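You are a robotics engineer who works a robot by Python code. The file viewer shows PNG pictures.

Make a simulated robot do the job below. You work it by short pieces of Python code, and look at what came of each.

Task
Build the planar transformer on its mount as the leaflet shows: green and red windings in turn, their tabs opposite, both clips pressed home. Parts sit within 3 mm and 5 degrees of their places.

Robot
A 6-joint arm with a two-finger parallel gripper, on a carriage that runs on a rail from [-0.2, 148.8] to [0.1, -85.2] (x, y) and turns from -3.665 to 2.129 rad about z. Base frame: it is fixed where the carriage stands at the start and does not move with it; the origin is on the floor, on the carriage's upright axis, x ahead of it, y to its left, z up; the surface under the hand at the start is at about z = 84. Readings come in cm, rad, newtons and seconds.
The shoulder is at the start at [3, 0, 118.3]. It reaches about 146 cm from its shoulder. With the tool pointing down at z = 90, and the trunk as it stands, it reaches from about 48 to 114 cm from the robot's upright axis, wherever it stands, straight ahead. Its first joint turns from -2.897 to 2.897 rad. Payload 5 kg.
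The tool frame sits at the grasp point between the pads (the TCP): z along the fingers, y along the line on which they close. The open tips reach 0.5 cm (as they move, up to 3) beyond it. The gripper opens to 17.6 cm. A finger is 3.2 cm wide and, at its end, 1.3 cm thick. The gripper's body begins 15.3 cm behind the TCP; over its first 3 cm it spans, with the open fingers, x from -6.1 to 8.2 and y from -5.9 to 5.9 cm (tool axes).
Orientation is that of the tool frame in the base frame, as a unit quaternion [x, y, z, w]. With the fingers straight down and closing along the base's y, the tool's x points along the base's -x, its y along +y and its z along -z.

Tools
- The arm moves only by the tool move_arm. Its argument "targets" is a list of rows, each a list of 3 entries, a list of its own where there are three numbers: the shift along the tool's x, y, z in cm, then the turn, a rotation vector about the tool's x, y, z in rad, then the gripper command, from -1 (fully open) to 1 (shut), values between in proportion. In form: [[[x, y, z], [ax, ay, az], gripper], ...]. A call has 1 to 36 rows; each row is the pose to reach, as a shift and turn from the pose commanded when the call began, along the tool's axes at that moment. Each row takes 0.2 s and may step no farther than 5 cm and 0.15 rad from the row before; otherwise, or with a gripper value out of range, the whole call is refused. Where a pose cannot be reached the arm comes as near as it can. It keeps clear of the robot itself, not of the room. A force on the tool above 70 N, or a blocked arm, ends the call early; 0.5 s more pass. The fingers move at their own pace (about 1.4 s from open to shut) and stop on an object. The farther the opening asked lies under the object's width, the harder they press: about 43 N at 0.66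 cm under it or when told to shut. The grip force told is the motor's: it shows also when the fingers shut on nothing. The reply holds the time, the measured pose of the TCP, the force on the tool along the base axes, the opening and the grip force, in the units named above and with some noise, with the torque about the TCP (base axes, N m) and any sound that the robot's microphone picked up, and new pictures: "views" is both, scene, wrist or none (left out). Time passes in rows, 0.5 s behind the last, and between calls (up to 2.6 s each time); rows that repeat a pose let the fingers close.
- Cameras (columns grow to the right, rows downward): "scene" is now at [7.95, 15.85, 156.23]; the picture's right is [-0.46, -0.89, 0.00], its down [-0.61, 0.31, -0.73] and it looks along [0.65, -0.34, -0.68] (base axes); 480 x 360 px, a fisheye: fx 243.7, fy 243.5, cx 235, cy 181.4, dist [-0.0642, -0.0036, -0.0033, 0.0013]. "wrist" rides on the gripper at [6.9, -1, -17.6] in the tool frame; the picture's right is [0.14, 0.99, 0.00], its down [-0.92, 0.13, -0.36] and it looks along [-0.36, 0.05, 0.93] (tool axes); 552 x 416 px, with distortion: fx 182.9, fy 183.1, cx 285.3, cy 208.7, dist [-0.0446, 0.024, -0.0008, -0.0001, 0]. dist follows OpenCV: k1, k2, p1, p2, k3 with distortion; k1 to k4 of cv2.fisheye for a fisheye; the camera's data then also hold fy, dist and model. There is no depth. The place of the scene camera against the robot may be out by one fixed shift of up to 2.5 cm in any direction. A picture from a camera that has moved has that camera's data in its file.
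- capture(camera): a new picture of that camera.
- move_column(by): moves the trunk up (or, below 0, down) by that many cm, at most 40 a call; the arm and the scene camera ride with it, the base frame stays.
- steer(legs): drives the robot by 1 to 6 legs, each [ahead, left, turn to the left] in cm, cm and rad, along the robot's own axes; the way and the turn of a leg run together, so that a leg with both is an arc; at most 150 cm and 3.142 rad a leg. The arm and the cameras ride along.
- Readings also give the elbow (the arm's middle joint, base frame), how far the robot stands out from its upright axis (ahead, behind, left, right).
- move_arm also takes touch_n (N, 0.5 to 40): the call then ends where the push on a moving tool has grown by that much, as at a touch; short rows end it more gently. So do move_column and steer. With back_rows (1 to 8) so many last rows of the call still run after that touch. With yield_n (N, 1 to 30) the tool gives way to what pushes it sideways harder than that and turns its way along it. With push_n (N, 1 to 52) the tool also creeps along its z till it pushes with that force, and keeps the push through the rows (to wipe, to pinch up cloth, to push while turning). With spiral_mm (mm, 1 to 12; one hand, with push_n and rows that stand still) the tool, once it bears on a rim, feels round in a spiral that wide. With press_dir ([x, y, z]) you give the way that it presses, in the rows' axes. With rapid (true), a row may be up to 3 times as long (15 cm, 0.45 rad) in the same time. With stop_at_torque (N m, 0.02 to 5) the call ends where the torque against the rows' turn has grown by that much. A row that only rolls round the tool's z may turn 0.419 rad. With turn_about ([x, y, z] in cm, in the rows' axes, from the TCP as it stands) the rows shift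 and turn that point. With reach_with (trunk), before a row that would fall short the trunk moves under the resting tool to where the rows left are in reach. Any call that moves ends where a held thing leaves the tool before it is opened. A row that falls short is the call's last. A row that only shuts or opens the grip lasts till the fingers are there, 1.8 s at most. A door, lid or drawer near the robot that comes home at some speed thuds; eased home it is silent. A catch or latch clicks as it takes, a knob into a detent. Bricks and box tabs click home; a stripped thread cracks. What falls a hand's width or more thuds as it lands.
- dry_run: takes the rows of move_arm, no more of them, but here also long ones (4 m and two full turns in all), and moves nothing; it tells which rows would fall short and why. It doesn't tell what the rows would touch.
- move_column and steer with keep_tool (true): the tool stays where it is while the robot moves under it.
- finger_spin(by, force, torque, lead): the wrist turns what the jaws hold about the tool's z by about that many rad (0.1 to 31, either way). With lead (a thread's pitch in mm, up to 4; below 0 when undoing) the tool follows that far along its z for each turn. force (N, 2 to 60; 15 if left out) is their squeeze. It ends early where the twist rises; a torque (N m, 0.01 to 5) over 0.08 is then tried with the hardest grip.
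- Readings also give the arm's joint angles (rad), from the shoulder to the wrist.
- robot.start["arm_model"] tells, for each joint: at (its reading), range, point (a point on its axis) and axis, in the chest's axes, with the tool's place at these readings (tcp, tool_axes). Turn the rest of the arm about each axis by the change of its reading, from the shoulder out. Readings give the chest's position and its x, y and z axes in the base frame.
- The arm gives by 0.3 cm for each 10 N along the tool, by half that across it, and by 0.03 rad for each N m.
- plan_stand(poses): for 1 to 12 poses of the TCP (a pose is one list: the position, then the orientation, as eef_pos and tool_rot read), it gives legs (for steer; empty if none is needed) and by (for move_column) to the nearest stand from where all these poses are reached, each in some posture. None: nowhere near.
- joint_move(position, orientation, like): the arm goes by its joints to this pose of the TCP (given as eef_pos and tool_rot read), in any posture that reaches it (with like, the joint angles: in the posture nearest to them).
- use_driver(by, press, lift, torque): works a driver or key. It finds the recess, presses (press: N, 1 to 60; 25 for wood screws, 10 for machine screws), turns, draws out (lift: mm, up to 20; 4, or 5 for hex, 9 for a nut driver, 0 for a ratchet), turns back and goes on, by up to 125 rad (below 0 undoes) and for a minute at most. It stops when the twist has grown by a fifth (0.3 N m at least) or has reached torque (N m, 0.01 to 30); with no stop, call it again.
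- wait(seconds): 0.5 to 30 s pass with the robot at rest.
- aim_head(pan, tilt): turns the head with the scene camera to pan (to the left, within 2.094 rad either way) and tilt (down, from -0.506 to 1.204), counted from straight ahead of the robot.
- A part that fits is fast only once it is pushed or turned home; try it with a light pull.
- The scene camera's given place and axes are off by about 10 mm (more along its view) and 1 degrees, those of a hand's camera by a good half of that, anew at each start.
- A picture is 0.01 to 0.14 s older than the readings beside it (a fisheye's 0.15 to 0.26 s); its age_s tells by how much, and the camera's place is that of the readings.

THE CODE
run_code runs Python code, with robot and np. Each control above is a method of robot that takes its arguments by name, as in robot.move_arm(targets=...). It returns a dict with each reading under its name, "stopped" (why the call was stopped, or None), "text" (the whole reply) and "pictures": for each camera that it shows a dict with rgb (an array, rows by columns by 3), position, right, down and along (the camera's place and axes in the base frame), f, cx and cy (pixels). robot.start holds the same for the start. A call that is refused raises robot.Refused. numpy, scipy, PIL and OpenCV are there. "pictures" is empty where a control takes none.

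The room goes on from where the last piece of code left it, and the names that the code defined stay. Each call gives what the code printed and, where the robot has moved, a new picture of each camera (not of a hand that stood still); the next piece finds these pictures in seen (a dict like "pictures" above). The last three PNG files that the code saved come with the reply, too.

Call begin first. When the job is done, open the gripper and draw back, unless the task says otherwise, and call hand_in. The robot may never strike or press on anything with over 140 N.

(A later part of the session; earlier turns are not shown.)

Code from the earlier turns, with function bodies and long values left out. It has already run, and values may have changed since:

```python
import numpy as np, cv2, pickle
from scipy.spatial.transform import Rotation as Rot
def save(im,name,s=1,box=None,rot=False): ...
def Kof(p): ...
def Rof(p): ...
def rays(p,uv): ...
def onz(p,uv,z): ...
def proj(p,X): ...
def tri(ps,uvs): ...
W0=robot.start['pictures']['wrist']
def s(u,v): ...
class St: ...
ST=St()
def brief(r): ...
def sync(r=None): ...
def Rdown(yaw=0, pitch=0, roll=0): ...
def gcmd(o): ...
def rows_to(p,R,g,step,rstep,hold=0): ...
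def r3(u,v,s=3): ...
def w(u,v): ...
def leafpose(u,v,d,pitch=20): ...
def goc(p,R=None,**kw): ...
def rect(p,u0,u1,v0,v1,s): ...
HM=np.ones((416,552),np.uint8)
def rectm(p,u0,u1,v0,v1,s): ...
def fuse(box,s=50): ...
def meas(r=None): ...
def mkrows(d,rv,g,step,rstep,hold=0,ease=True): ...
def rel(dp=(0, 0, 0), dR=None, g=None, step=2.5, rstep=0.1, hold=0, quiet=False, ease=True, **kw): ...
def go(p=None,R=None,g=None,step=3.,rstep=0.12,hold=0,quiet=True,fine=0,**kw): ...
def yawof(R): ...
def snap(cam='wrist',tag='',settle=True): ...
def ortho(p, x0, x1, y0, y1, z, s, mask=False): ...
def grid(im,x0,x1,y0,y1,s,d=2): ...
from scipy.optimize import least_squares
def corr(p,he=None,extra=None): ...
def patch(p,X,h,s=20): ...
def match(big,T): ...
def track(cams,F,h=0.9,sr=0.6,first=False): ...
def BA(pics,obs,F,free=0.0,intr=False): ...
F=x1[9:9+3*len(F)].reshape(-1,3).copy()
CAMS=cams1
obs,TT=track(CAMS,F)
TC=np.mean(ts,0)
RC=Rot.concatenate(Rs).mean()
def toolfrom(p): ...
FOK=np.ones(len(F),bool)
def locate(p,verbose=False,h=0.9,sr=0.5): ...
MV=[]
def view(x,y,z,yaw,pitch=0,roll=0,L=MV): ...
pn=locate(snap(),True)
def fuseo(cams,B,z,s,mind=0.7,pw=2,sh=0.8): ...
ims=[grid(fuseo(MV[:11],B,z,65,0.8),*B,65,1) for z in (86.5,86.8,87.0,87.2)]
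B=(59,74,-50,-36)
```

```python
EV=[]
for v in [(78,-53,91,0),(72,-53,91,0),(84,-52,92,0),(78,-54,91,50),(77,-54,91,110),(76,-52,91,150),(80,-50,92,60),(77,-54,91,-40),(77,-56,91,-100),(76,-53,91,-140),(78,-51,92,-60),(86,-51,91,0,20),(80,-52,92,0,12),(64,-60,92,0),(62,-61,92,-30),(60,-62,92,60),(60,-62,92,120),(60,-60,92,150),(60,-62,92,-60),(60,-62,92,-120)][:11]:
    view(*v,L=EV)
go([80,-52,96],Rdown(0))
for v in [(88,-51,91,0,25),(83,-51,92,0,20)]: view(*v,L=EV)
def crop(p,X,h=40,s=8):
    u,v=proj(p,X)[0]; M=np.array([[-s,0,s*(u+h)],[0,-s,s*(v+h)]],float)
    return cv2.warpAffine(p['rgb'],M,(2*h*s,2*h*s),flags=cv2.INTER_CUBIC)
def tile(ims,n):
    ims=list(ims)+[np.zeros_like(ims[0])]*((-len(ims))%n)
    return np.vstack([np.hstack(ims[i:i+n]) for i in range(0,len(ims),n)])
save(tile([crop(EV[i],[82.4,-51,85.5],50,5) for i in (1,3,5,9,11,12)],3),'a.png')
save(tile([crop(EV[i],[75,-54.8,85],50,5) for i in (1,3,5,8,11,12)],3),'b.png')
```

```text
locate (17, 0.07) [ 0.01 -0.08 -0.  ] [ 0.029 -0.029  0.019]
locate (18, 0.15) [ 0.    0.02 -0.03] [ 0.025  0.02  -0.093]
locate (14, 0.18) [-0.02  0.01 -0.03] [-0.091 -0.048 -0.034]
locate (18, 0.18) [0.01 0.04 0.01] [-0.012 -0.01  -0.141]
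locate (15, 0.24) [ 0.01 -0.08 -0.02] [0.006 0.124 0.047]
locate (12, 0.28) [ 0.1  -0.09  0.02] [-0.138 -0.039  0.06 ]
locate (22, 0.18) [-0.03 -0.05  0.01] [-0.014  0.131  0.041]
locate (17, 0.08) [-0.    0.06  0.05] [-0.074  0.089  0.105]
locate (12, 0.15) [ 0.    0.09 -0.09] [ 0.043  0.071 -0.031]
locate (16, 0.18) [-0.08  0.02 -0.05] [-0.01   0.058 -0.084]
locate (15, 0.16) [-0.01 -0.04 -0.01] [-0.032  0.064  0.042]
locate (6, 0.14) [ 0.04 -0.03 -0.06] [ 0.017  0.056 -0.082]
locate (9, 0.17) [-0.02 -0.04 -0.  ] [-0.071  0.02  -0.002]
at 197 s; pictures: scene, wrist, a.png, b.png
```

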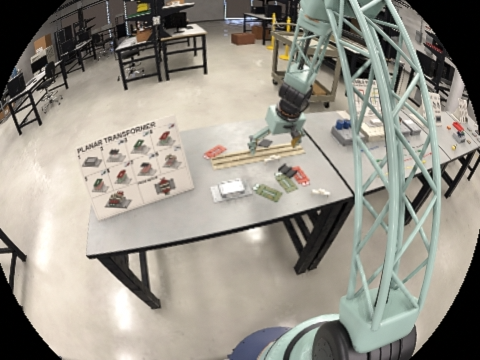

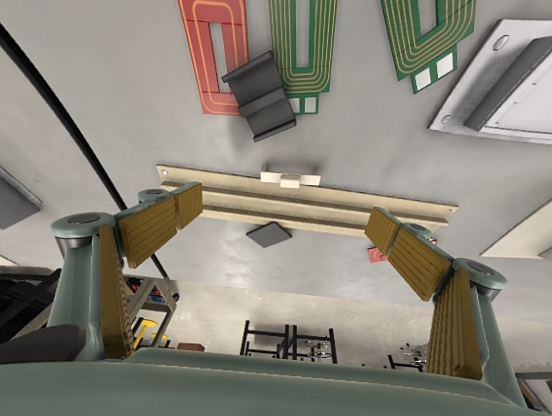

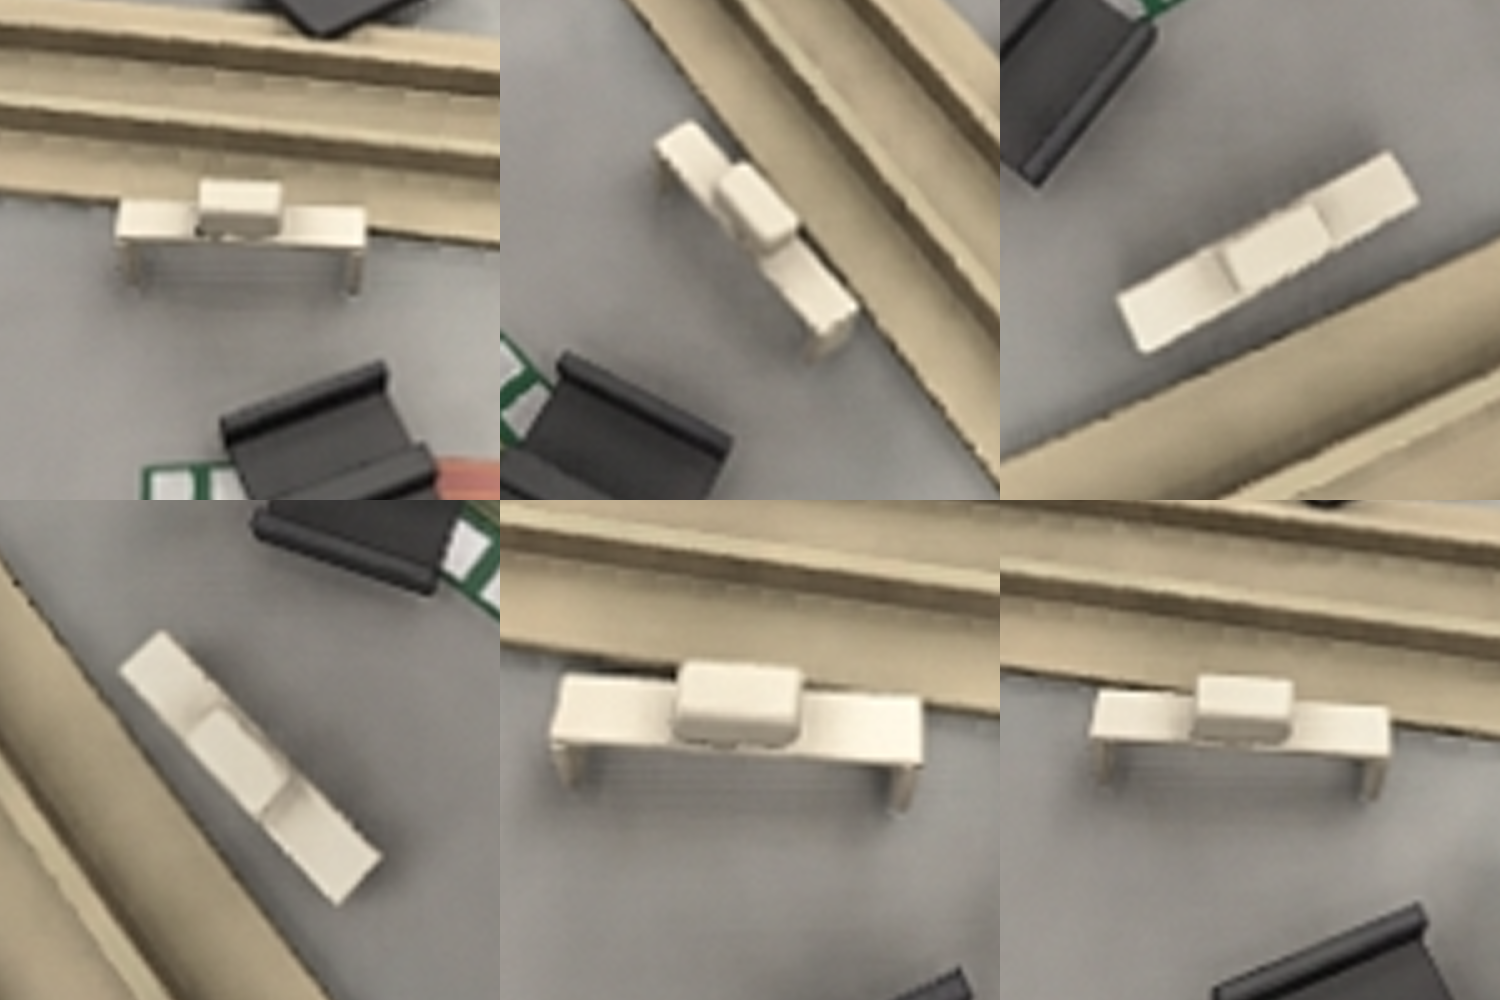

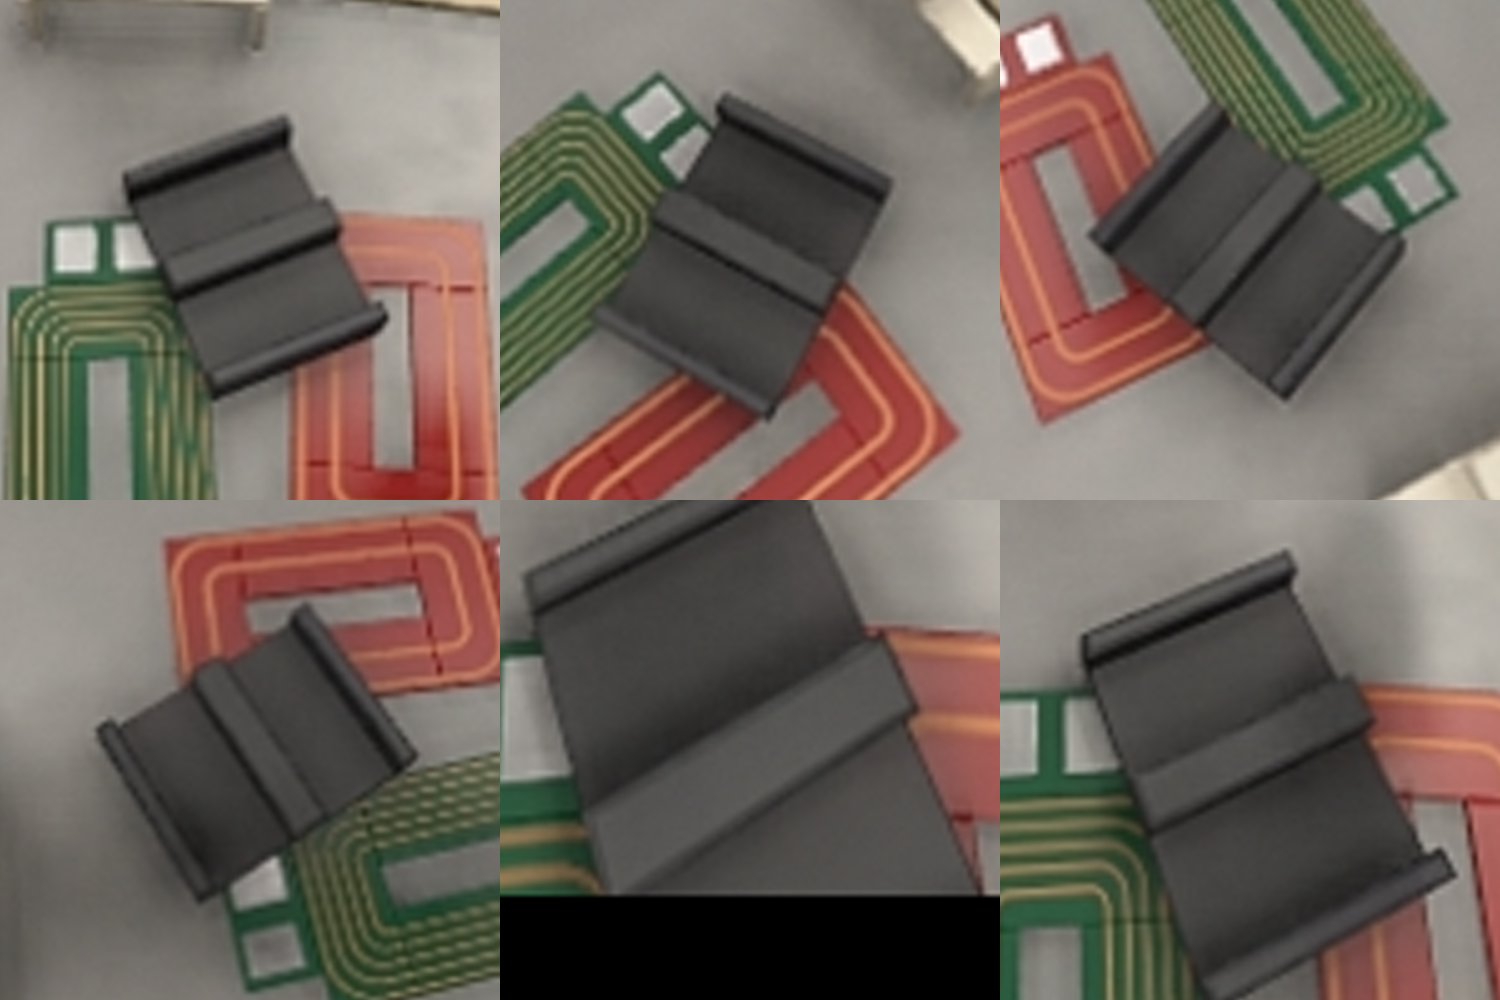

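```python
lib4=r'''
from scipy.ndimage import map_coordinates, gaussian_filter1d
def bx(x0,x1,y0,y1,z0,z1): return np.array([[x0,y0,z0],[x1,y1,z1]],float)
def mE(d):
    L,W,tb,H,wo,wc=d; return [bx(-L/2,L/2,-W/2,W/2,0,tb),bx(-L/2,L/2,-W/2,-W/2+wo,tb,H),bx(-L/2,L/2,W/2-wo,W/2,tb,H),bx(-L/2,L/2,-wc/2,wc/2,tb,H)]
def mB(d):
    L,W,t,Ls,Ws,Lt,Wt=d; return [bx(-L/2,-Ls/2,-W/2,W/2,0,t),bx(Ls/2,L/2,-W/2,W/2,0,t),bx(-Ls/2,Ls/2,-W/2,-Ws/2,0,t),bx(-Ls/2,Ls/2,Ws/2,W/2,0,t),bx(L/2,L/2+Lt,-Wt/2,Wt/2,0,t)]
def mI(d):
    L,W,t=d; return [bx(-L/2,L/2,-W/2,W/2,0,t)]
def mC(d):
    w,W,H,tb,tl,kw,kW,kH,wl=d; return [bx(-w/2,w/2,-W/2,W/2,H-tb,H),bx(-wl/2,wl/2,-W/2,-W/2+tl,0,H-tb),bx(-wl/2,wl/2,W/2-tl,W/2,0,H-tb),bx(-kw/2,kw/2,-kW/2,kW/2,H,H+kH)]
def RP(pose): return Rot.from_euler('xyz',pose[3:6],degrees=True)
def toW(pose,X): return RP(pose).apply(X)+pose[:3]
def hits(boxes,pose,o,d):
    Ri=RP(pose).inv(); o=Ri.apply(o-pose[:3]); d=Ri.apply(d); d=np.where(abs(d)<1e-9,1e-9,d); T=np.full(len(d),np.inf)
    for b in boxes:
        t0=(b[0]-o)/d;t1=(b[1]-o)/d; a=np.minimum(t0,t1).max(1); c=np.maximum(t0,t1).min(1)
        T=np.where((a<c)&(c>0),np.minimum(T,a),T)
    return T
def samples(boxes,sp=0.15):
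    S=[]
    for i,b in enumerate(boxes):
        for ax in range(3):
            n=max(1,int((b[1,ax]-b[0,ax])/sp)); o=[k for k in range(3) if k!=ax]
            if b[1,ax]-b[0,ax]<0.35: continue
            m=min(0.3,0.15/(b[1,ax]-b[0,ax]))
            for a in(0,1):
                for c in(0,1):
                    for t in np.linspace(m,1-m,n):
                        f=np.zeros(3);f[ax]=t;f[o[0]]=a;f[o[1]]=c; S.append((i,ax,*f))
    return np.array(S)
def spts(boxes,S):
    Bx=np.array(boxes)[S[:,0].astype(int)]; return Bx[:,0]+(Bx[:,1]-Bx[:,0])*S[:,2:]
FEAT={'dark':lambda im:-im.max(2),'board':lambda im:-im[...,2],'bright':lambda im:im[...,0]*1.5-im[...,2]*0.5,'any':None}
def edges(p,boxes,pose,S,feat,sr,occ=(),thr=8,sel=None):
    Xo=spts(boxes,S); X=toW(pose,Xo); Tg=RP(pose).apply(np.eye(3)[S[:,1].astype(int)])
    front=((X-p['position'])@p['along'])>0.45*np.linalg.norm(X-p['position'],axis=1)
    u=proj(p,X); t=proj(p,X+0.01*Tg)-u; tl=np.linalg.norm(t,axis=1); t/=tl[:,None]+1e-12; n=np.c_[-t[:,1],t[:,0]]
    ok=front&(u[:,0]>5)&(u[:,0]<546)&(u[:,1]>5)&(u[:,1]<410)&(tl>0.02)
    if sel is not None: ok&=sel(Xo,S)
    if not ok.any(): return None
    idx=np.where(ok)[0];u=u[idx];n=n[idx];t=t[idx]; o=np.array(p['position'])
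    H=lambda k:np.isfinite(hits(boxes,pose,o,rays(p,u+k*n)))
    a,b,a2,b2=H(0.05),H(-0.05),H(1.5),H(-1.5); ok=(a!=b)&np.where(a,~b2,~a2); n=np.where(a[:,None],-n,n)
    mk=p.get('mask',HM); ok&=mk[u[:,1].round().astype(int),u[:,0].round().astype(int)]>0
    D=np.linalg.norm(X[idx]-o,axis=1)
    for ob,op in occ:
        for k in(-1.5,0,1.5): ok&=hits(ob,np.array(op,float),o,rays(p,u+k*n))>D-0.05
    idx=idx[ok];u=u[ok];n=n[ok];t=t[ok]
    if len(idx)==0: return None
    s=np.arange(-sr-1,sr+1.01,0.125); im=p['rgb'].astype(np.float32)
    f=im if FEAT[feat] is None else FEAT[feat](im)[...,None]
    pr=0
    for k in(-0.7,0,0.7):
        q=(u[:,None]+s[None,:,None]*n[:,None]+k*t[:,None]).astype(np.float32)
        pr=pr+cv2.remap(f,q[...,0],q[...,1],cv2.INTER_CUBIC).reshape(len(u),len(s),-1)/3
    g=gaussian_filter1d(pr,3,axis=1,order=1)*8
    g=np.linalg.norm(g,axis=2)/1.7 if FEAT[feat] is None else -g[...,0]
    gw=g*np.exp(-0.5*(s/sr)**2); pk=np.zeros_like(g,bool); pk[:,1:-1]=(g[:,1:-1]>=g[:,2:])&(g[:,1:-1]>g[:,:-2]); pk&=abs(s)<=sr
    j=np.where(pk,gw,-1e9).argmax(1); r=np.arange(len(u)); ok=pk[r,j]&(g[r,j]>thr); j=np.clip(j,1,len(s)-2)
    off=s[j]+0.125*0.5*(g[r,j-1]-g[r,j+1])/(g[r,j-1]-2*g[r,j]+g[r,j+1]-1e-9)
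    return idx[ok],(u+off[:,None]*n)[ok],n[ok],np.clip(g[r,j][ok]/30,0.3,1)
def fit(cams,model,dims,pose,feat,fp=(0,1,2,3,4,5),fd=(),srs=(3,2,1.2,1.2),occ=(),prior=None,bias=0.0,fb=False,verbose=True,sel=None,thr=8):
    dims=np.array(dims,float);pose=np.array(pose,float);fp=list(fp);fd=list(fd); pose0=pose.copy();d0=dims.copy()
    prior=np.array([1,1,1,10,10,10.] if prior is None else prior,float)
    for sr in srs:
        S=samples(model(dims)); Es=[(p,edges(p,model(dims),pose,S,feat,sr,occ,thr,sel)) for p in cams]; Es=[(p,e) for p,e in Es if e is not None and len(e[0])]
        def un(x):
            a=pose.copy();a[fp]=x[:len(fp)];b=dims.copy();b[fd]=x[len(fp):len(fp)+len(fd)];return a,b,(x[-1] if fb else bias)
        def res(x):
            a,b,bi=un(x); X=toW(a,spts(model(b),S))
            return np.concatenate([(((proj(p,X[e[0]])-e[1])*e[2]).sum(1)+bi)*e[3]/0.2 for p,e in Es]+[((a-pose0)/prior)[fp],(b-d0)[fd]/0.5])
        s=least_squares(res,np.r_[pose[fp],dims[fd],[bias] if fb else []],loss='cauchy',x_scale='jac'); pose,dims,bias=un(s.x)
    N=sum(len(e[0]) for _,e in Es); mad=np.median(abs(s.fun[:N]))*1.48*0.2
    sd=np.sqrt(np.diag(np.linalg.pinv(s.jac.T@s.jac)))*2
    if verbose: print('pose',pose.round(3),'dims',dims.round(3) if fd else '','n',N,'mad %.2f'%mad,'bias %.2f'%bias,'sd',sd.round(3))
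    return pose,dims
def overlay(p,items,X=None,h=50,s=6):
    X=items[0][1][:3] if X is None else X
    im=crop(p,X,h,s).copy(); u0,v0=proj(p,X)[0]; o=np.array(p['position'])
    for k,(boxes,pose) in enumerate(items):
        pose=np.array(pose,float); S=samples(boxes,0.2); Xw=toW(pose,spts(boxes,S)); d=Xw-o; D=np.linalg.norm(d,axis=1); vis=np.ones(len(D),bool)
        for b2,p2 in items: vis&=hits(b2,np.array(p2,float),o,d/D[:,None])>D-0.02
        for u,v in proj(p,Xw[vis]): cv2.circle(im,(int(round(s*(u0+h-u)*8)),int(round(s*(v0+h-v)*8))),9,[(0,255,255),(255,0,255),(255,255,0),(0,80,255)][k%4],-1,cv2.LINE_AA,3)
    return im
'''
open('lib4.py','w').write(lib4); exec(lib4)
pE,dE=fit(EV,mE,[4.85,6.4,.45,1.45,.45,.9],[74.85,-54.8,84.2,0,0,-60],'dark',fd=range(6))
pE,dE=fit(EV,mE,dE,pE,'dark',fd=range(6),fb=True)
save(tile([overlay(EV[i],[(mE(dE),pE)],h=42) for i in (1,3,5,8,9,12)],3),'a.png')
pG1,dB=fit(MV+EV,mB,[9.4,5.4,.2,5.15,1.2,2,3.4],[66.08,-43,84.0,0,0,42.5],'board',fd=range(7))
pG1,dB=fit(MV+EV,mB,dB,pG1,'board',fd=range(7),fb=True)
save(tile([overlay(MV[i],[(mB(dB),pG1)],h=50,s=5) for i in (0,5,6,7,9,11)],3),'b.png')
```

```text
pose [ 74.883 -54.809  84.472  -0.316  -0.027 -60.   ] dims [5.023 6.62  0.335 1.325 0.502 1.002] n 2415 mad 0.15 bias 0.00 sd [0.003 0.003 0.033 0.237 0.271 0.055 0.007 0.007 0.042 0.039 0.01  0.018]
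pose [ 74.881 -54.809  84.512  -0.389  -0.026 -60.006] dims [4.974 6.573 0.28  1.273 0.464 0.967] n 2390 mad 0.15 bias 0.23 sd [0.003 0.003 0.035 0.229 0.278 0.053 0.016 0.015 0.045 0.041 0.015 0.019 0.065]
pose [ 66.099 -42.988  84.082  -0.462   0.018  42.287] dims [9.424 5.478 0.221 5.099 1.105 2.    3.415] n 6977 mad 0.18 bias 0.00 sd [0.002 0.002 0.006 0.08  0.045 0.022 0.006 0.005 0.01  0.01  0.006 0.006 0.007]
pose [ 66.099 -42.987  84.096  -0.334  -0.008  42.288] dims [9.389 5.442 0.194 5.134 1.135 2.    3.381] n 7089 mad 0.18 bias 0.17 sd [0.002 0.002 0.007 0.084 0.044 0.022 0.01  0.009 0.011 0.012 0.009 0.005 0.01  0.035]
at 197 s; pictures: a.png, b.png
```

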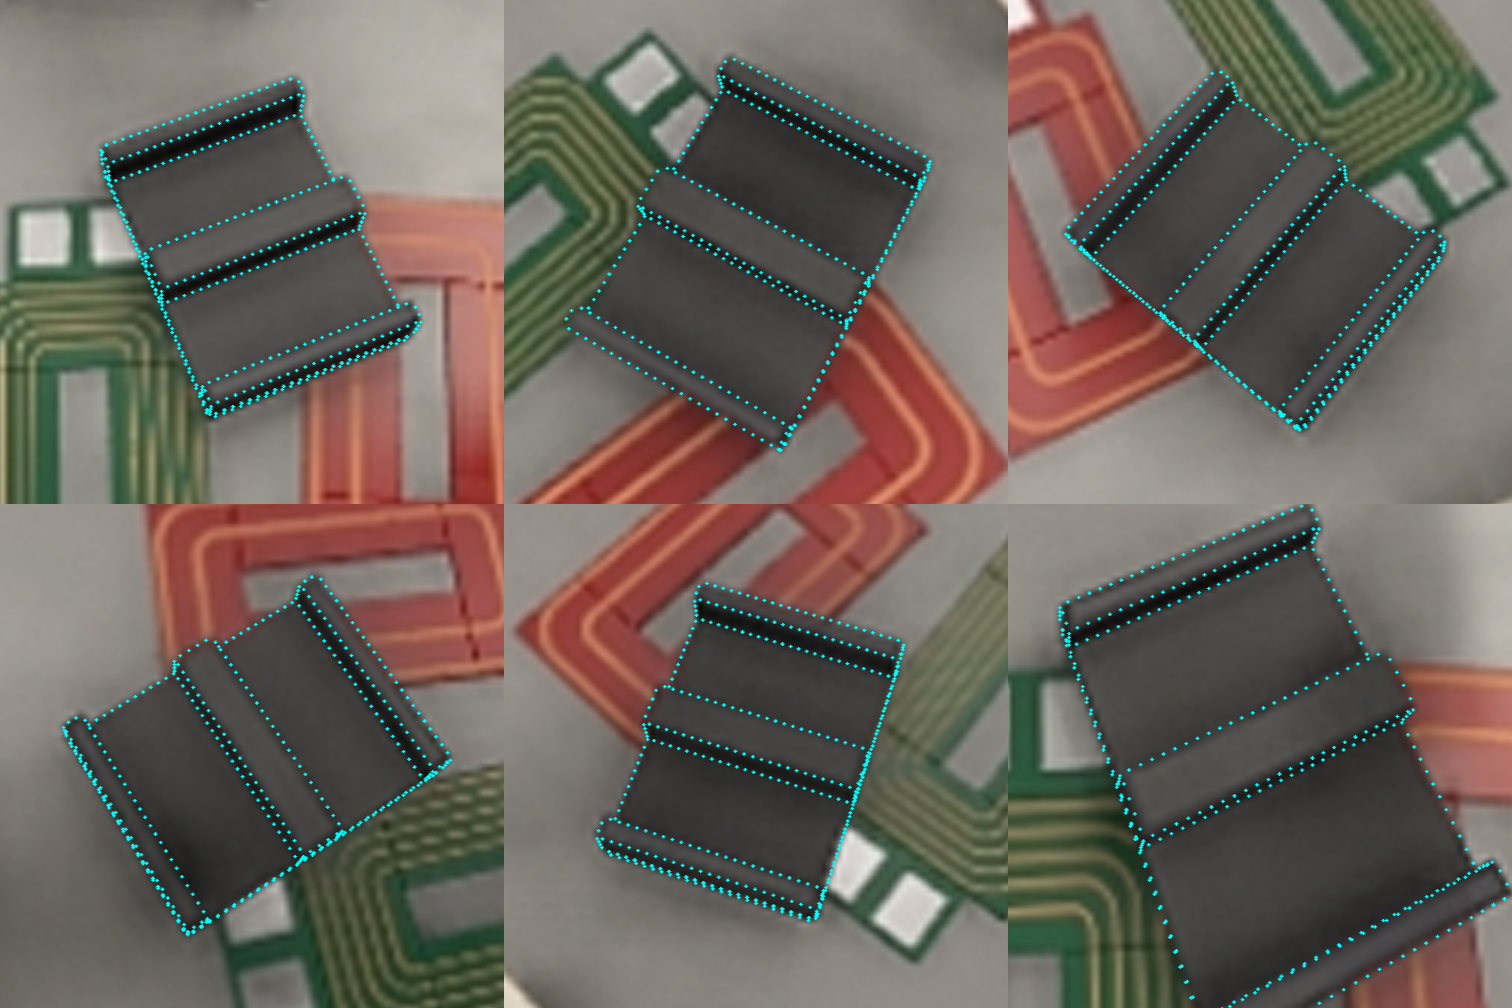

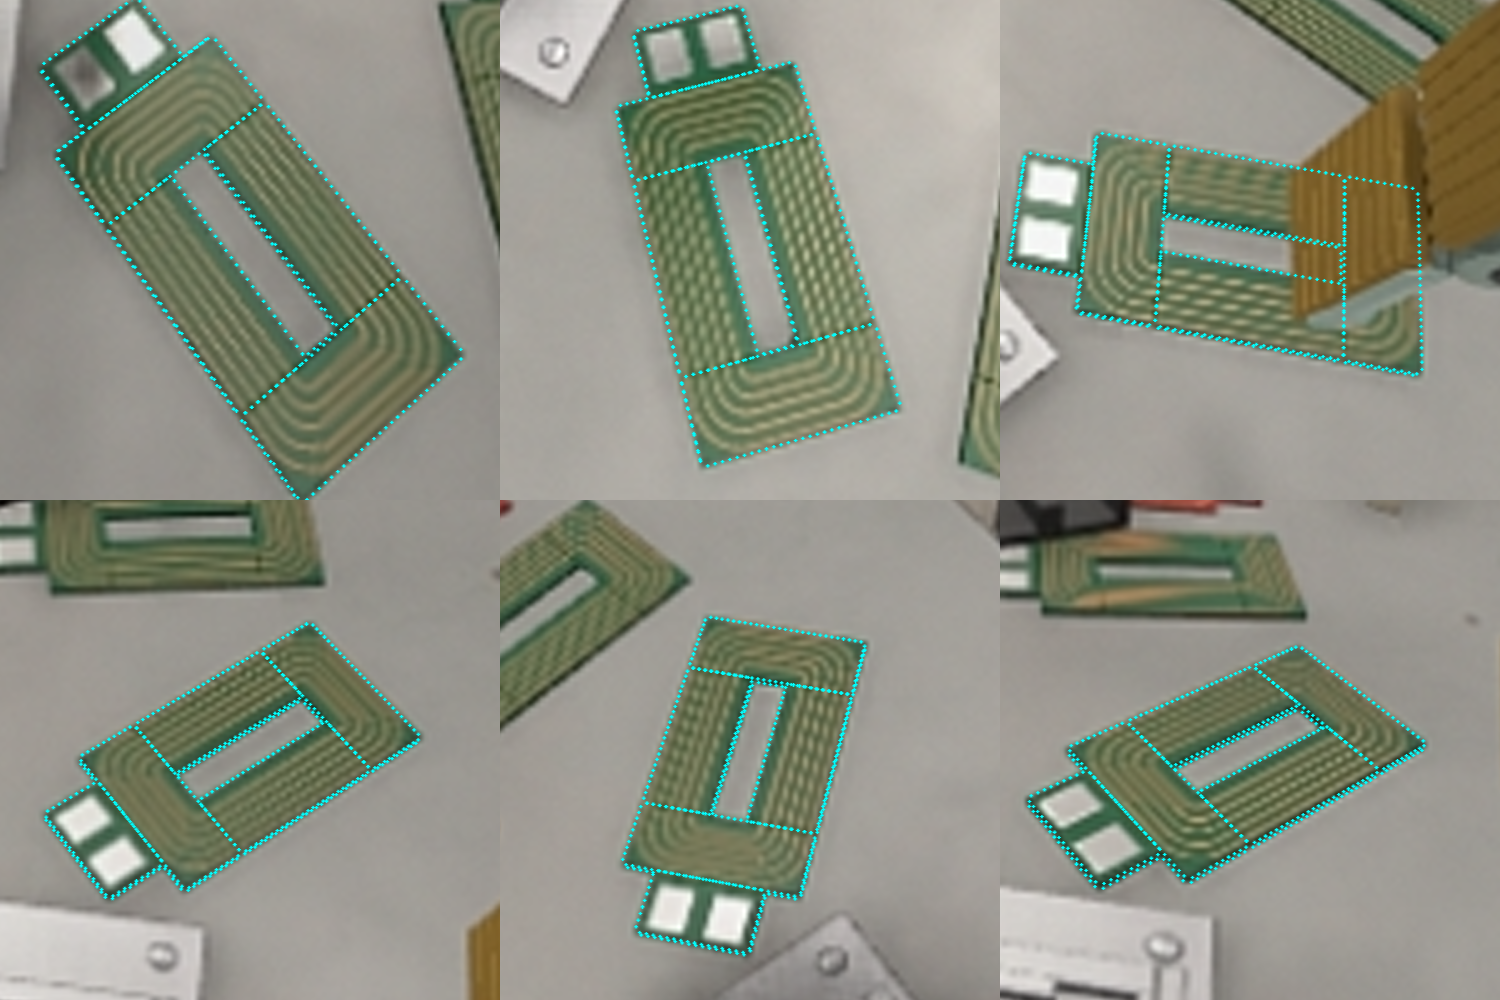

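```python
dE=np.array([4.98,6.58,.5,1.5,.47,.97]); dB=np.array([9.39,5.44,.2,5.135,1.135,2.0,3.38])
go([76,-46,98],Rdown(0)); go([61,-28,95],Rdown(0)); go([61,-28,89.5],Rdown(0),fine=2)
def grip(o,hold=2,quiet=True,**kw):
    r=robot.move_arm(targets=[[[0,0,0],[0,0,0],gcmd(o)]]*(1+hold),**kw); ST.last=r; ST.g=gcmd(o)
    if not quiet: brief(r)
    return r
GP={}
for o in (14,12.5,11.4,9,7.5,6.5,5,3.5,2.4,1):
    r=grip(o); GP[o]=locate(snap()); print(o,r['opening'],r['finger_force'],r['eef_pos'])
save(tile([cv2.resize(GP[o]['rgb'][150:330,170:400][::-1,::-1],None,fx=3,fy=3,interpolation=cv2.INTER_CUBIC) for o in (12.5,9,6.5,2.4)],2),'a.png')
```

```text
14 13.99 0.0 [61.1, -28.03, 89.49]
12.5 12.47 0.1 [61.1, -28.03, 89.49]
11.4 11.36 0.1 [61.1, -28.03, 89.49]
9 8.99 0.1 [61.1, -28.03, 89.49]
7.5 7.48 0.1 [61.1, -28.03, 89.49]
6.5 6.5 0.0 [61.1, -28.03, 89.49]
5 4.94 0.2 [61.1, -28.03, 89.49]
3.5 3.49 0.1 [61.1, -28.03, 89.49]
2.4 2.34 0.1 [61.1, -28.03, 89.49]
1 0.99 0.1 [61.1, -28.03, 89.49]
at 219 s; pictures: scene, wrist, a.png
```

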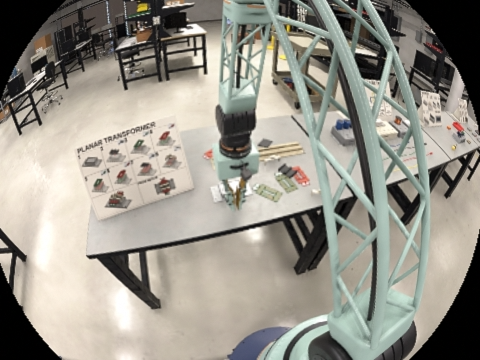

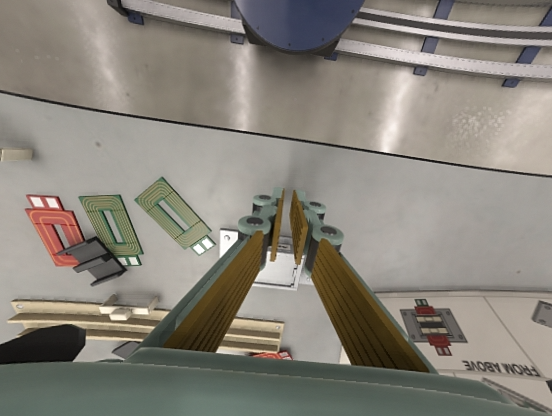

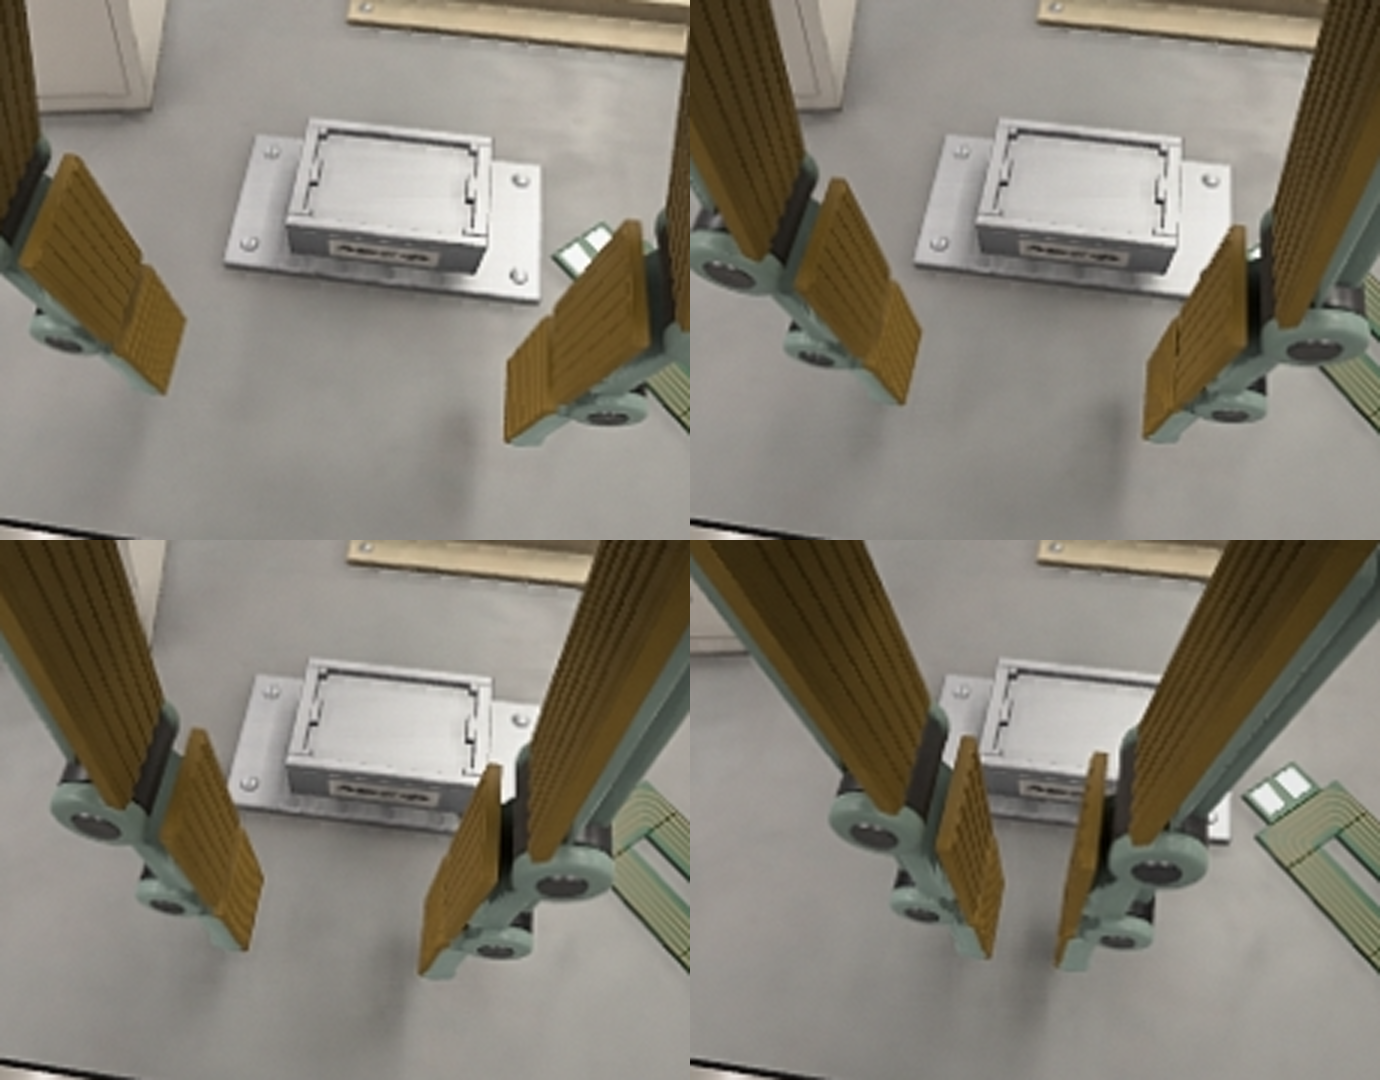

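```python
def force(t=1.0):
    r=robot.wait(seconds=t); ST.last=r; return np.array(r['wrist_force']),np.array(r['torque'])
def touch(dp,n=3,step=0.1,quiet=False,**kw):
    dp=np.array(dp,float); L=np.linalg.norm(dp); assert L/step<=36
    return rel(dp,None,None,step,0.1,0,quiet,ease=False,touch_n=n,**kw)
for o in (2.4,6.6,11.4,12.5):
    grip(o); go([61,-28,88.0 if o<10 else 87.3],Rdown(0),fine=1); f0,_=force()
    r=touch([0,0,-2.4],3,0.08); f,t=force(); p=locate(snap(settle=False),True); GP[('t',o)]=p
    print('  o',o,'z',ST.last['eef_pos'],toolfrom(p)[0],'dF',f-f0,t,ST.last['opening'])
    rel([0,0,1.5],quiet=True)
```

```text
t 225.8 pos [61.11, -28.24, 86.88] rot [0.0, 1.0, 0.004, 0.0] F [-0.1, -0.2, 0.1] T [-0.01, 0.03, 0.0] open 2.35 ff 0.2 stop stopped in row 15: the force on the tool changed by as much as was asked; the commanded pose now lies on the row's line, as far along as the tool got
   > joints allow a turn about the tool's z of: [2.967, -2.967]
   > stopped in row 15: the force on the tool changed by as much as was asked; the commanded pose now lies on the row's line, as far along as the tool got
locate (2, 0.03) [-0.07 -0.    0.01] [ 0.022 -0.061  0.005]
  o 2.4 z [61.11, -28.24, 86.88] [ 60.982 -28.214  86.915] dF [ 0.9  0.6 -0.2] [-0.06  0.01  0.03] 2.35
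t 234.4 pos [61.02, -28.12, 86.93] rot [0.001, 1.0, 0.0, 0.0] F [-0.3, -0.5, 0.5] T [-0.03, 0.01, 0.02] open 6.59 ff 0.1 stop stopped in row 16: the force on the tool changed by as much as was asked; the commanded pose now lies on the row's line, as far along as the tool got
   > joints allow a turn about the tool's z of: [2.967, -3.142]
   > stopped in row 16: the force on the tool changed by as much as was asked; the commanded pose now lies on the row's line, as far along as the tool got
locate (4, 0.24) [ 0.05  0.03 -0.06] [ 0.066 -0.061  0.027]
  o 6.6 z [61.02, -28.12, 86.93] [ 60.941 -28.113  86.969] dF [-0.6  0.5 -0.6] [-0.03  0.    0.  ] 6.59
t 243.6 pos [61.1, -28.24, 86.27] rot [0.001, 1.0, 0.0, 0.0] F [1.4, -0.2, -0.1] T [-0.01, 0.03, -0.01] open 11.44 ff 0.0 stop stopped in row 15: the force on the tool changed by as much as was asked; the commanded pose now lies on the row's line, as far along as the tool got
   > joints allow a turn about the tool's z of: [2.967, -3.142]
   > stopped in row 15: the force on the tool changed by as much as was asked; the commanded pose now lies on the row's line, as far along as the tool got
locate (3, 0.14) [-0.1   0.02 -0.04] [-0.006 -0.099  0.036]
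  o 11.4 z [61.1, -28.24, 86.27] [ 61.064 -28.167  86.402] dF [-0.6 -1.3 -0.2] [ 0.01 -0.02  0.  ] 11.44
t 251.9 pos [60.97, -27.99, 86.22] rot [0.001, 1.0, 0.0, 0.0] F [0.2, 0.7, 0.2] T [0.01, 0.03, -0.01] open 12.44 ff 0.1 stop stopped in row 15: the force on the tool changed by as much as was asked; the commanded pose now lies on the row's line, as far along as the tool got
   > joints allow a turn about the tool's z of: [2.967, -3.142]
   > stopped in row 15: the force on the tool changed by as much as was asked; the commanded pose now lies on the row's line, as far along as the tool got
locate (3, 0.17) [-0.03  0.   -0.15] [ 0.006 -0.098  0.01 ]
  o 12.5 z [60.97, -27.99, 86.22] [ 60.947 -28.085  86.201] dF [ 0.1 -0.9  0. ] [-0.02 -0.02  0.  ] 12.44
at 253 s; pictures: scene, wrist
```

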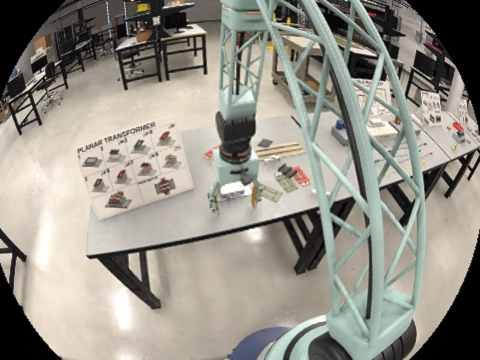

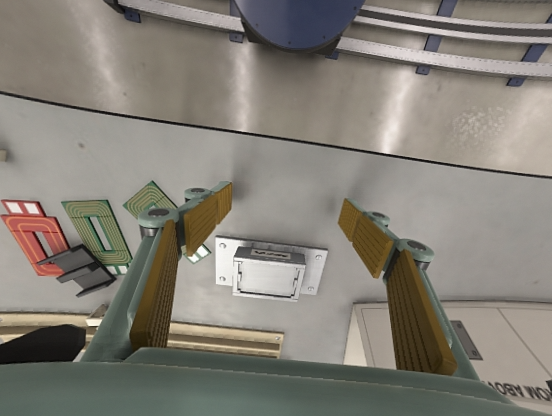

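```python
grip(11.4); go([61,-28,86.55],Rdown(0),fine=2); f0,t0=force(2); print(f0,t0)
for i in range(12):
    rel([0,0,-0.05],quiet=True); f,t=force(1.0); p=locate(snap(settle=False))
    print(i,ST.last['eef_pos'],toolfrom(corr(p))[0],toolfrom(p)[0],(f-f0).round(1),(t-t0).round(2),ST.last['opening'],ST.last['joint angles'])
    if f[2]-f0[2]>7: break
rel([0,0,1.5])
```

```text
[ 0.3 -0.4 -0.5] [ 0.02  0.01 -0.01]
0 [60.98, -28.04, 86.42] [ 60.888 -27.98   86.337] [ 60.869 -28.064  86.432] [-0.1  1.  -0.4] [-0.01  0.02 -0.01] 11.45 [-0.072, 0.696, 0.0, 2.269, -0.019, 0.171, 0.094]
1 [60.98, -28.05, 86.37] [ 60.863 -28.043  86.314] [ 60.853 -28.099  86.394] [ 0.1 -0.2  2.7] [0.06 0.   0.05] 11.45 [-0.07, 0.698, 0.0, 2.269, -0.005, 0.171, 0.079]
2 [60.97, -28.04, 86.39] [ 60.859 -28.043  86.325] [ 60.851 -28.096  86.409] [-0.5  0.9 -0.1] [0.02 0.01 0.02] 11.45 [-0.07, 0.696, 0.0, 2.269, -0.014, 0.171, 0.089]
3 [60.98, -28.04, 86.37] [ 60.867 -28.042  86.312] [ 60.854 -28.099  86.394] [-0.7 -0.4  3.1] [0.06 0.06 0.  ] 11.45 [-0.07, 0.698, 0.0, 2.267, -0.005, 0.171, 0.079]
4 [60.98, -28.04, 86.37] [ 60.867 -28.042  86.312] [ 60.857 -28.099  86.394] [ 0.  -0.3  3. ] [0.1  0.03 0.02] 11.45 [-0.07, 0.698, 0.0, 2.267, -0.005, 0.171, 0.079]
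5 [60.98, -28.04, 86.37] [ 60.858 -28.042  86.312] [ 60.855 -28.1    86.392] [ 0.3 -0.7  2.9] [0.08 0.02 0.02] 11.45 [-0.07, 0.698, 0.0, 2.267, -0.005, 0.171, 0.079]
6 [60.98, -28.04, 86.36] [ 60.862 -28.041  86.296] [ 60.854 -28.093  86.386] [ 0.7 -0.6  6.1] [0.08 0.07 0.01] 11.44 [-0.07, 0.698, 0.0, 2.267, -0.005, 0.173, 0.079]
7 [60.98, -28.04, 86.36] [ 60.863 -28.041  86.297] [ 60.856 -28.096  86.383] [-1.4  0.   6.1] [0.09 0.06 0.04] 11.44 [-0.07, 0.698, 0.0, 2.267, -0.005, 0.173, 0.079]
8 [60.86, -28.0, 86.41] [ 60.869 -28.025  86.295] [ 60.855 -28.079  86.379] [-0.4  0.3  8.6] [0.07 0.08 0.01] 11.47 [-0.07, 0.698, 0.0, 2.267, -0.005, 0.173, 0.079]
t 271.1 pos [60.79, -28.04, 87.58] rot [0.001, 1.0, -0.002, 0.004] F [0.5, -0.4, -0.1] T [-0.02, -0.07, 0.01] open 11.41 ff 0.1 stop None
   > joints allow a turn about the tool's z of: [2.967, -3.142]
at 271 s; pictures: scene, wrist
```

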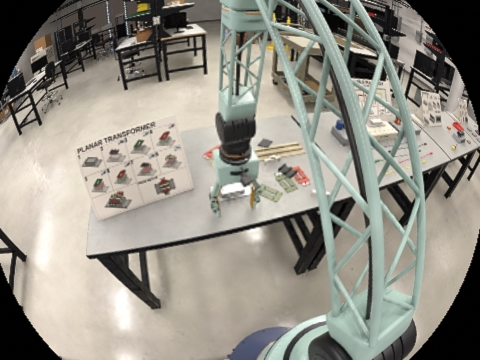

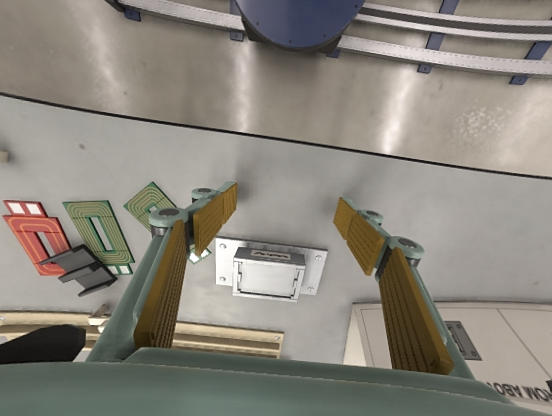

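```python
ZT=84.09
def reach(o): return 2.97-(10.5-np.sqrt(10.5**2-((o-4)/2)**2))
def fingerboxes(o):
    h=o/2; r=reach(o)
    return [bx(-1.7,1.7,h-.08,h+1.45,r-3.2,r+.08),bx(-2.0,2.0,h+.3,h+2.8,r-5.0,r-2.6),bx(-1.7,1.7,h-.08,h+2,r-8.3,r-3),bx(-2.3,2.3,h+.5,h+4.0,r-10,r-6.8)]
def corners(b): return np.array([[b[i,0],b[j,1],b[k,2]] for i in(0,1) for j in(0,1) for k in(0,1)])
CAMTOOL=dict(W0); CAMTOOL['position']=TC; CAMTOOL['right'],CAMTOOL['down'],CAMTOOL['along']=RC.as_matrix().T
def fmask(o):
    m=np.ones((416,552),np.uint8); fb=fingerboxes(o)
    for s in(1,-1):
        Ps=[corners(b) for b in fb]; Ps.append(np.r_[Ps[-1],corners(bx(-2.3,2.3,1.3,5.5,-14.5,-14))])
        for P_ in Ps: cv2.fillConvexPoly(m,cv2.convexHull(proj(CAMTOOL,P_*[1,s,1]).round().astype(np.int32)),0)
    cv2.fillPoly(m,[np.array([(0,322),(90,322),(135,344),(420,360),(552,380),(552,416),(0,416)])],0)
    return m
def showmask(p,o):
    im=cv2.resize(p['rgb'],None,fx=3,fy=3,interpolation=cv2.INTER_CUBIC); m=cv2.resize(fmask(o),None,fx=3,fy=3,interpolation=cv2.INTER_NEAREST)
    im[cv2.morphologyEx(m,cv2.MORPH_GRADIENT,np.ones((2,2)))>0]=(255,0,0); return im[450:1150,350:1400][::-1,::-1]
save(np.vstack([showmask(GP[6.5],6.5),showmask(GP[11.4],11.36)]),'a.png')
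pC1,dC=fit(EV+CAMS,mC,[1.4,7.2,2.2,.25,.25,1.2,2.4,1.0,1.3],[82.4,-51,ZT,0,0,4],'bright',fp=(0,1,5),fd=range(9))
pC1,dC=fit(EV+CAMS,mC,dC,pC1,'bright',fp=(0,1,5),fd=range(9),srs=(1.5,1.2,1))
save(tile([overlay(p,[(mC(dC),pC1)],X=pC1[:3]+[0,0,1.5],h=42) for p in (EV[1],EV[3],EV[5],EV[11],EV[12],MV[-1])],3),'b.png')
def mM(d):
    L,W,t,l,w,H=d; return [bx(-L/2,L/2,-W/2,W/2,0,t),bx(-l/2,l/2,-w/2,w/2,t,H)]
pM,dM=fit(MV+CAMS,mM,[7.85,14.87,.45,6.03,8.7,2.86],[71.01,-29.1,ZT,0,0,0],'any',fp=(0,1,5),fd=range(6),srs=(1.5,1.2,1))
def mR(d):
    L,W,t,a,w,H=d; return [bx(-L/2,L/2,-W/2,W/2,0,t),bx(-a-w/2,-a+w/2,-W/2,W/2,t,H),bx(a-w/2,a+w/2,-W/2,W/2,t,H)]
pR,dR=fit(MV+CAMS+EV,mR,[9,44.2,.45,1.8,.5,1.6],[89,-47.2,ZT,0,0,0],'any',fp=(0,1,5),fd=range(6),srs=(2,1.2,1))
save(tile([overlay(MV[i],[(mM(dM),pM)],h=63,s=4) for i in (0,1,7)]+[overlay(p,[(mR(dR),pR)],X=[88,-30,84],h=63,s=4) for p in (MV[0],MV[7],CAMS[9])],3),'c.png')
```

```text
pose [ 82.552 -50.736  84.09    0.      0.      4.903] dims [ 1.391  7.283  2.461 -0.001  0.324  1.158  2.272  1.1    1.252] n 7738 mad 0.20 bias 0.00 sd [0.002 0.002 0.033 0.003 0.005 0.006 0.006 0.01  0.015 0.015 0.017 0.027]
pose [ 82.552 -50.736  84.09    0.      0.      4.903] dims [ 1.391  7.283  2.461 -0.001  0.322  1.158  2.271  1.1    1.259] n 7698 mad 0.20 bias 0.00 sd [0.002 0.002 0.033 0.003 0.005 0.006 0.006 0.01  0.015 0.015 0.017 0.026]
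pose [ 71.012 -29.091  84.09    0.      0.      0.116] dims [ 7.804 14.798  0.551  5.996  8.616  2.989] n 9860 mad 0.22 bias 0.00 sd [0.001 0.002 0.016 0.003 0.006 0.006 0.019 0.035 0.017]
pose [ 89.113 -47.041  84.09    0.      0.      0.078] dims [ 8.65  43.803  0.448  1.804  0.277  1.648] n 23135 mad 0.25 bias 0.00 sd [0.002 0.003 0.005 0.004 0.008 0.005 0.005 0.019 0.016]
at 271 s; pictures: a.png, b.png, c.png
```

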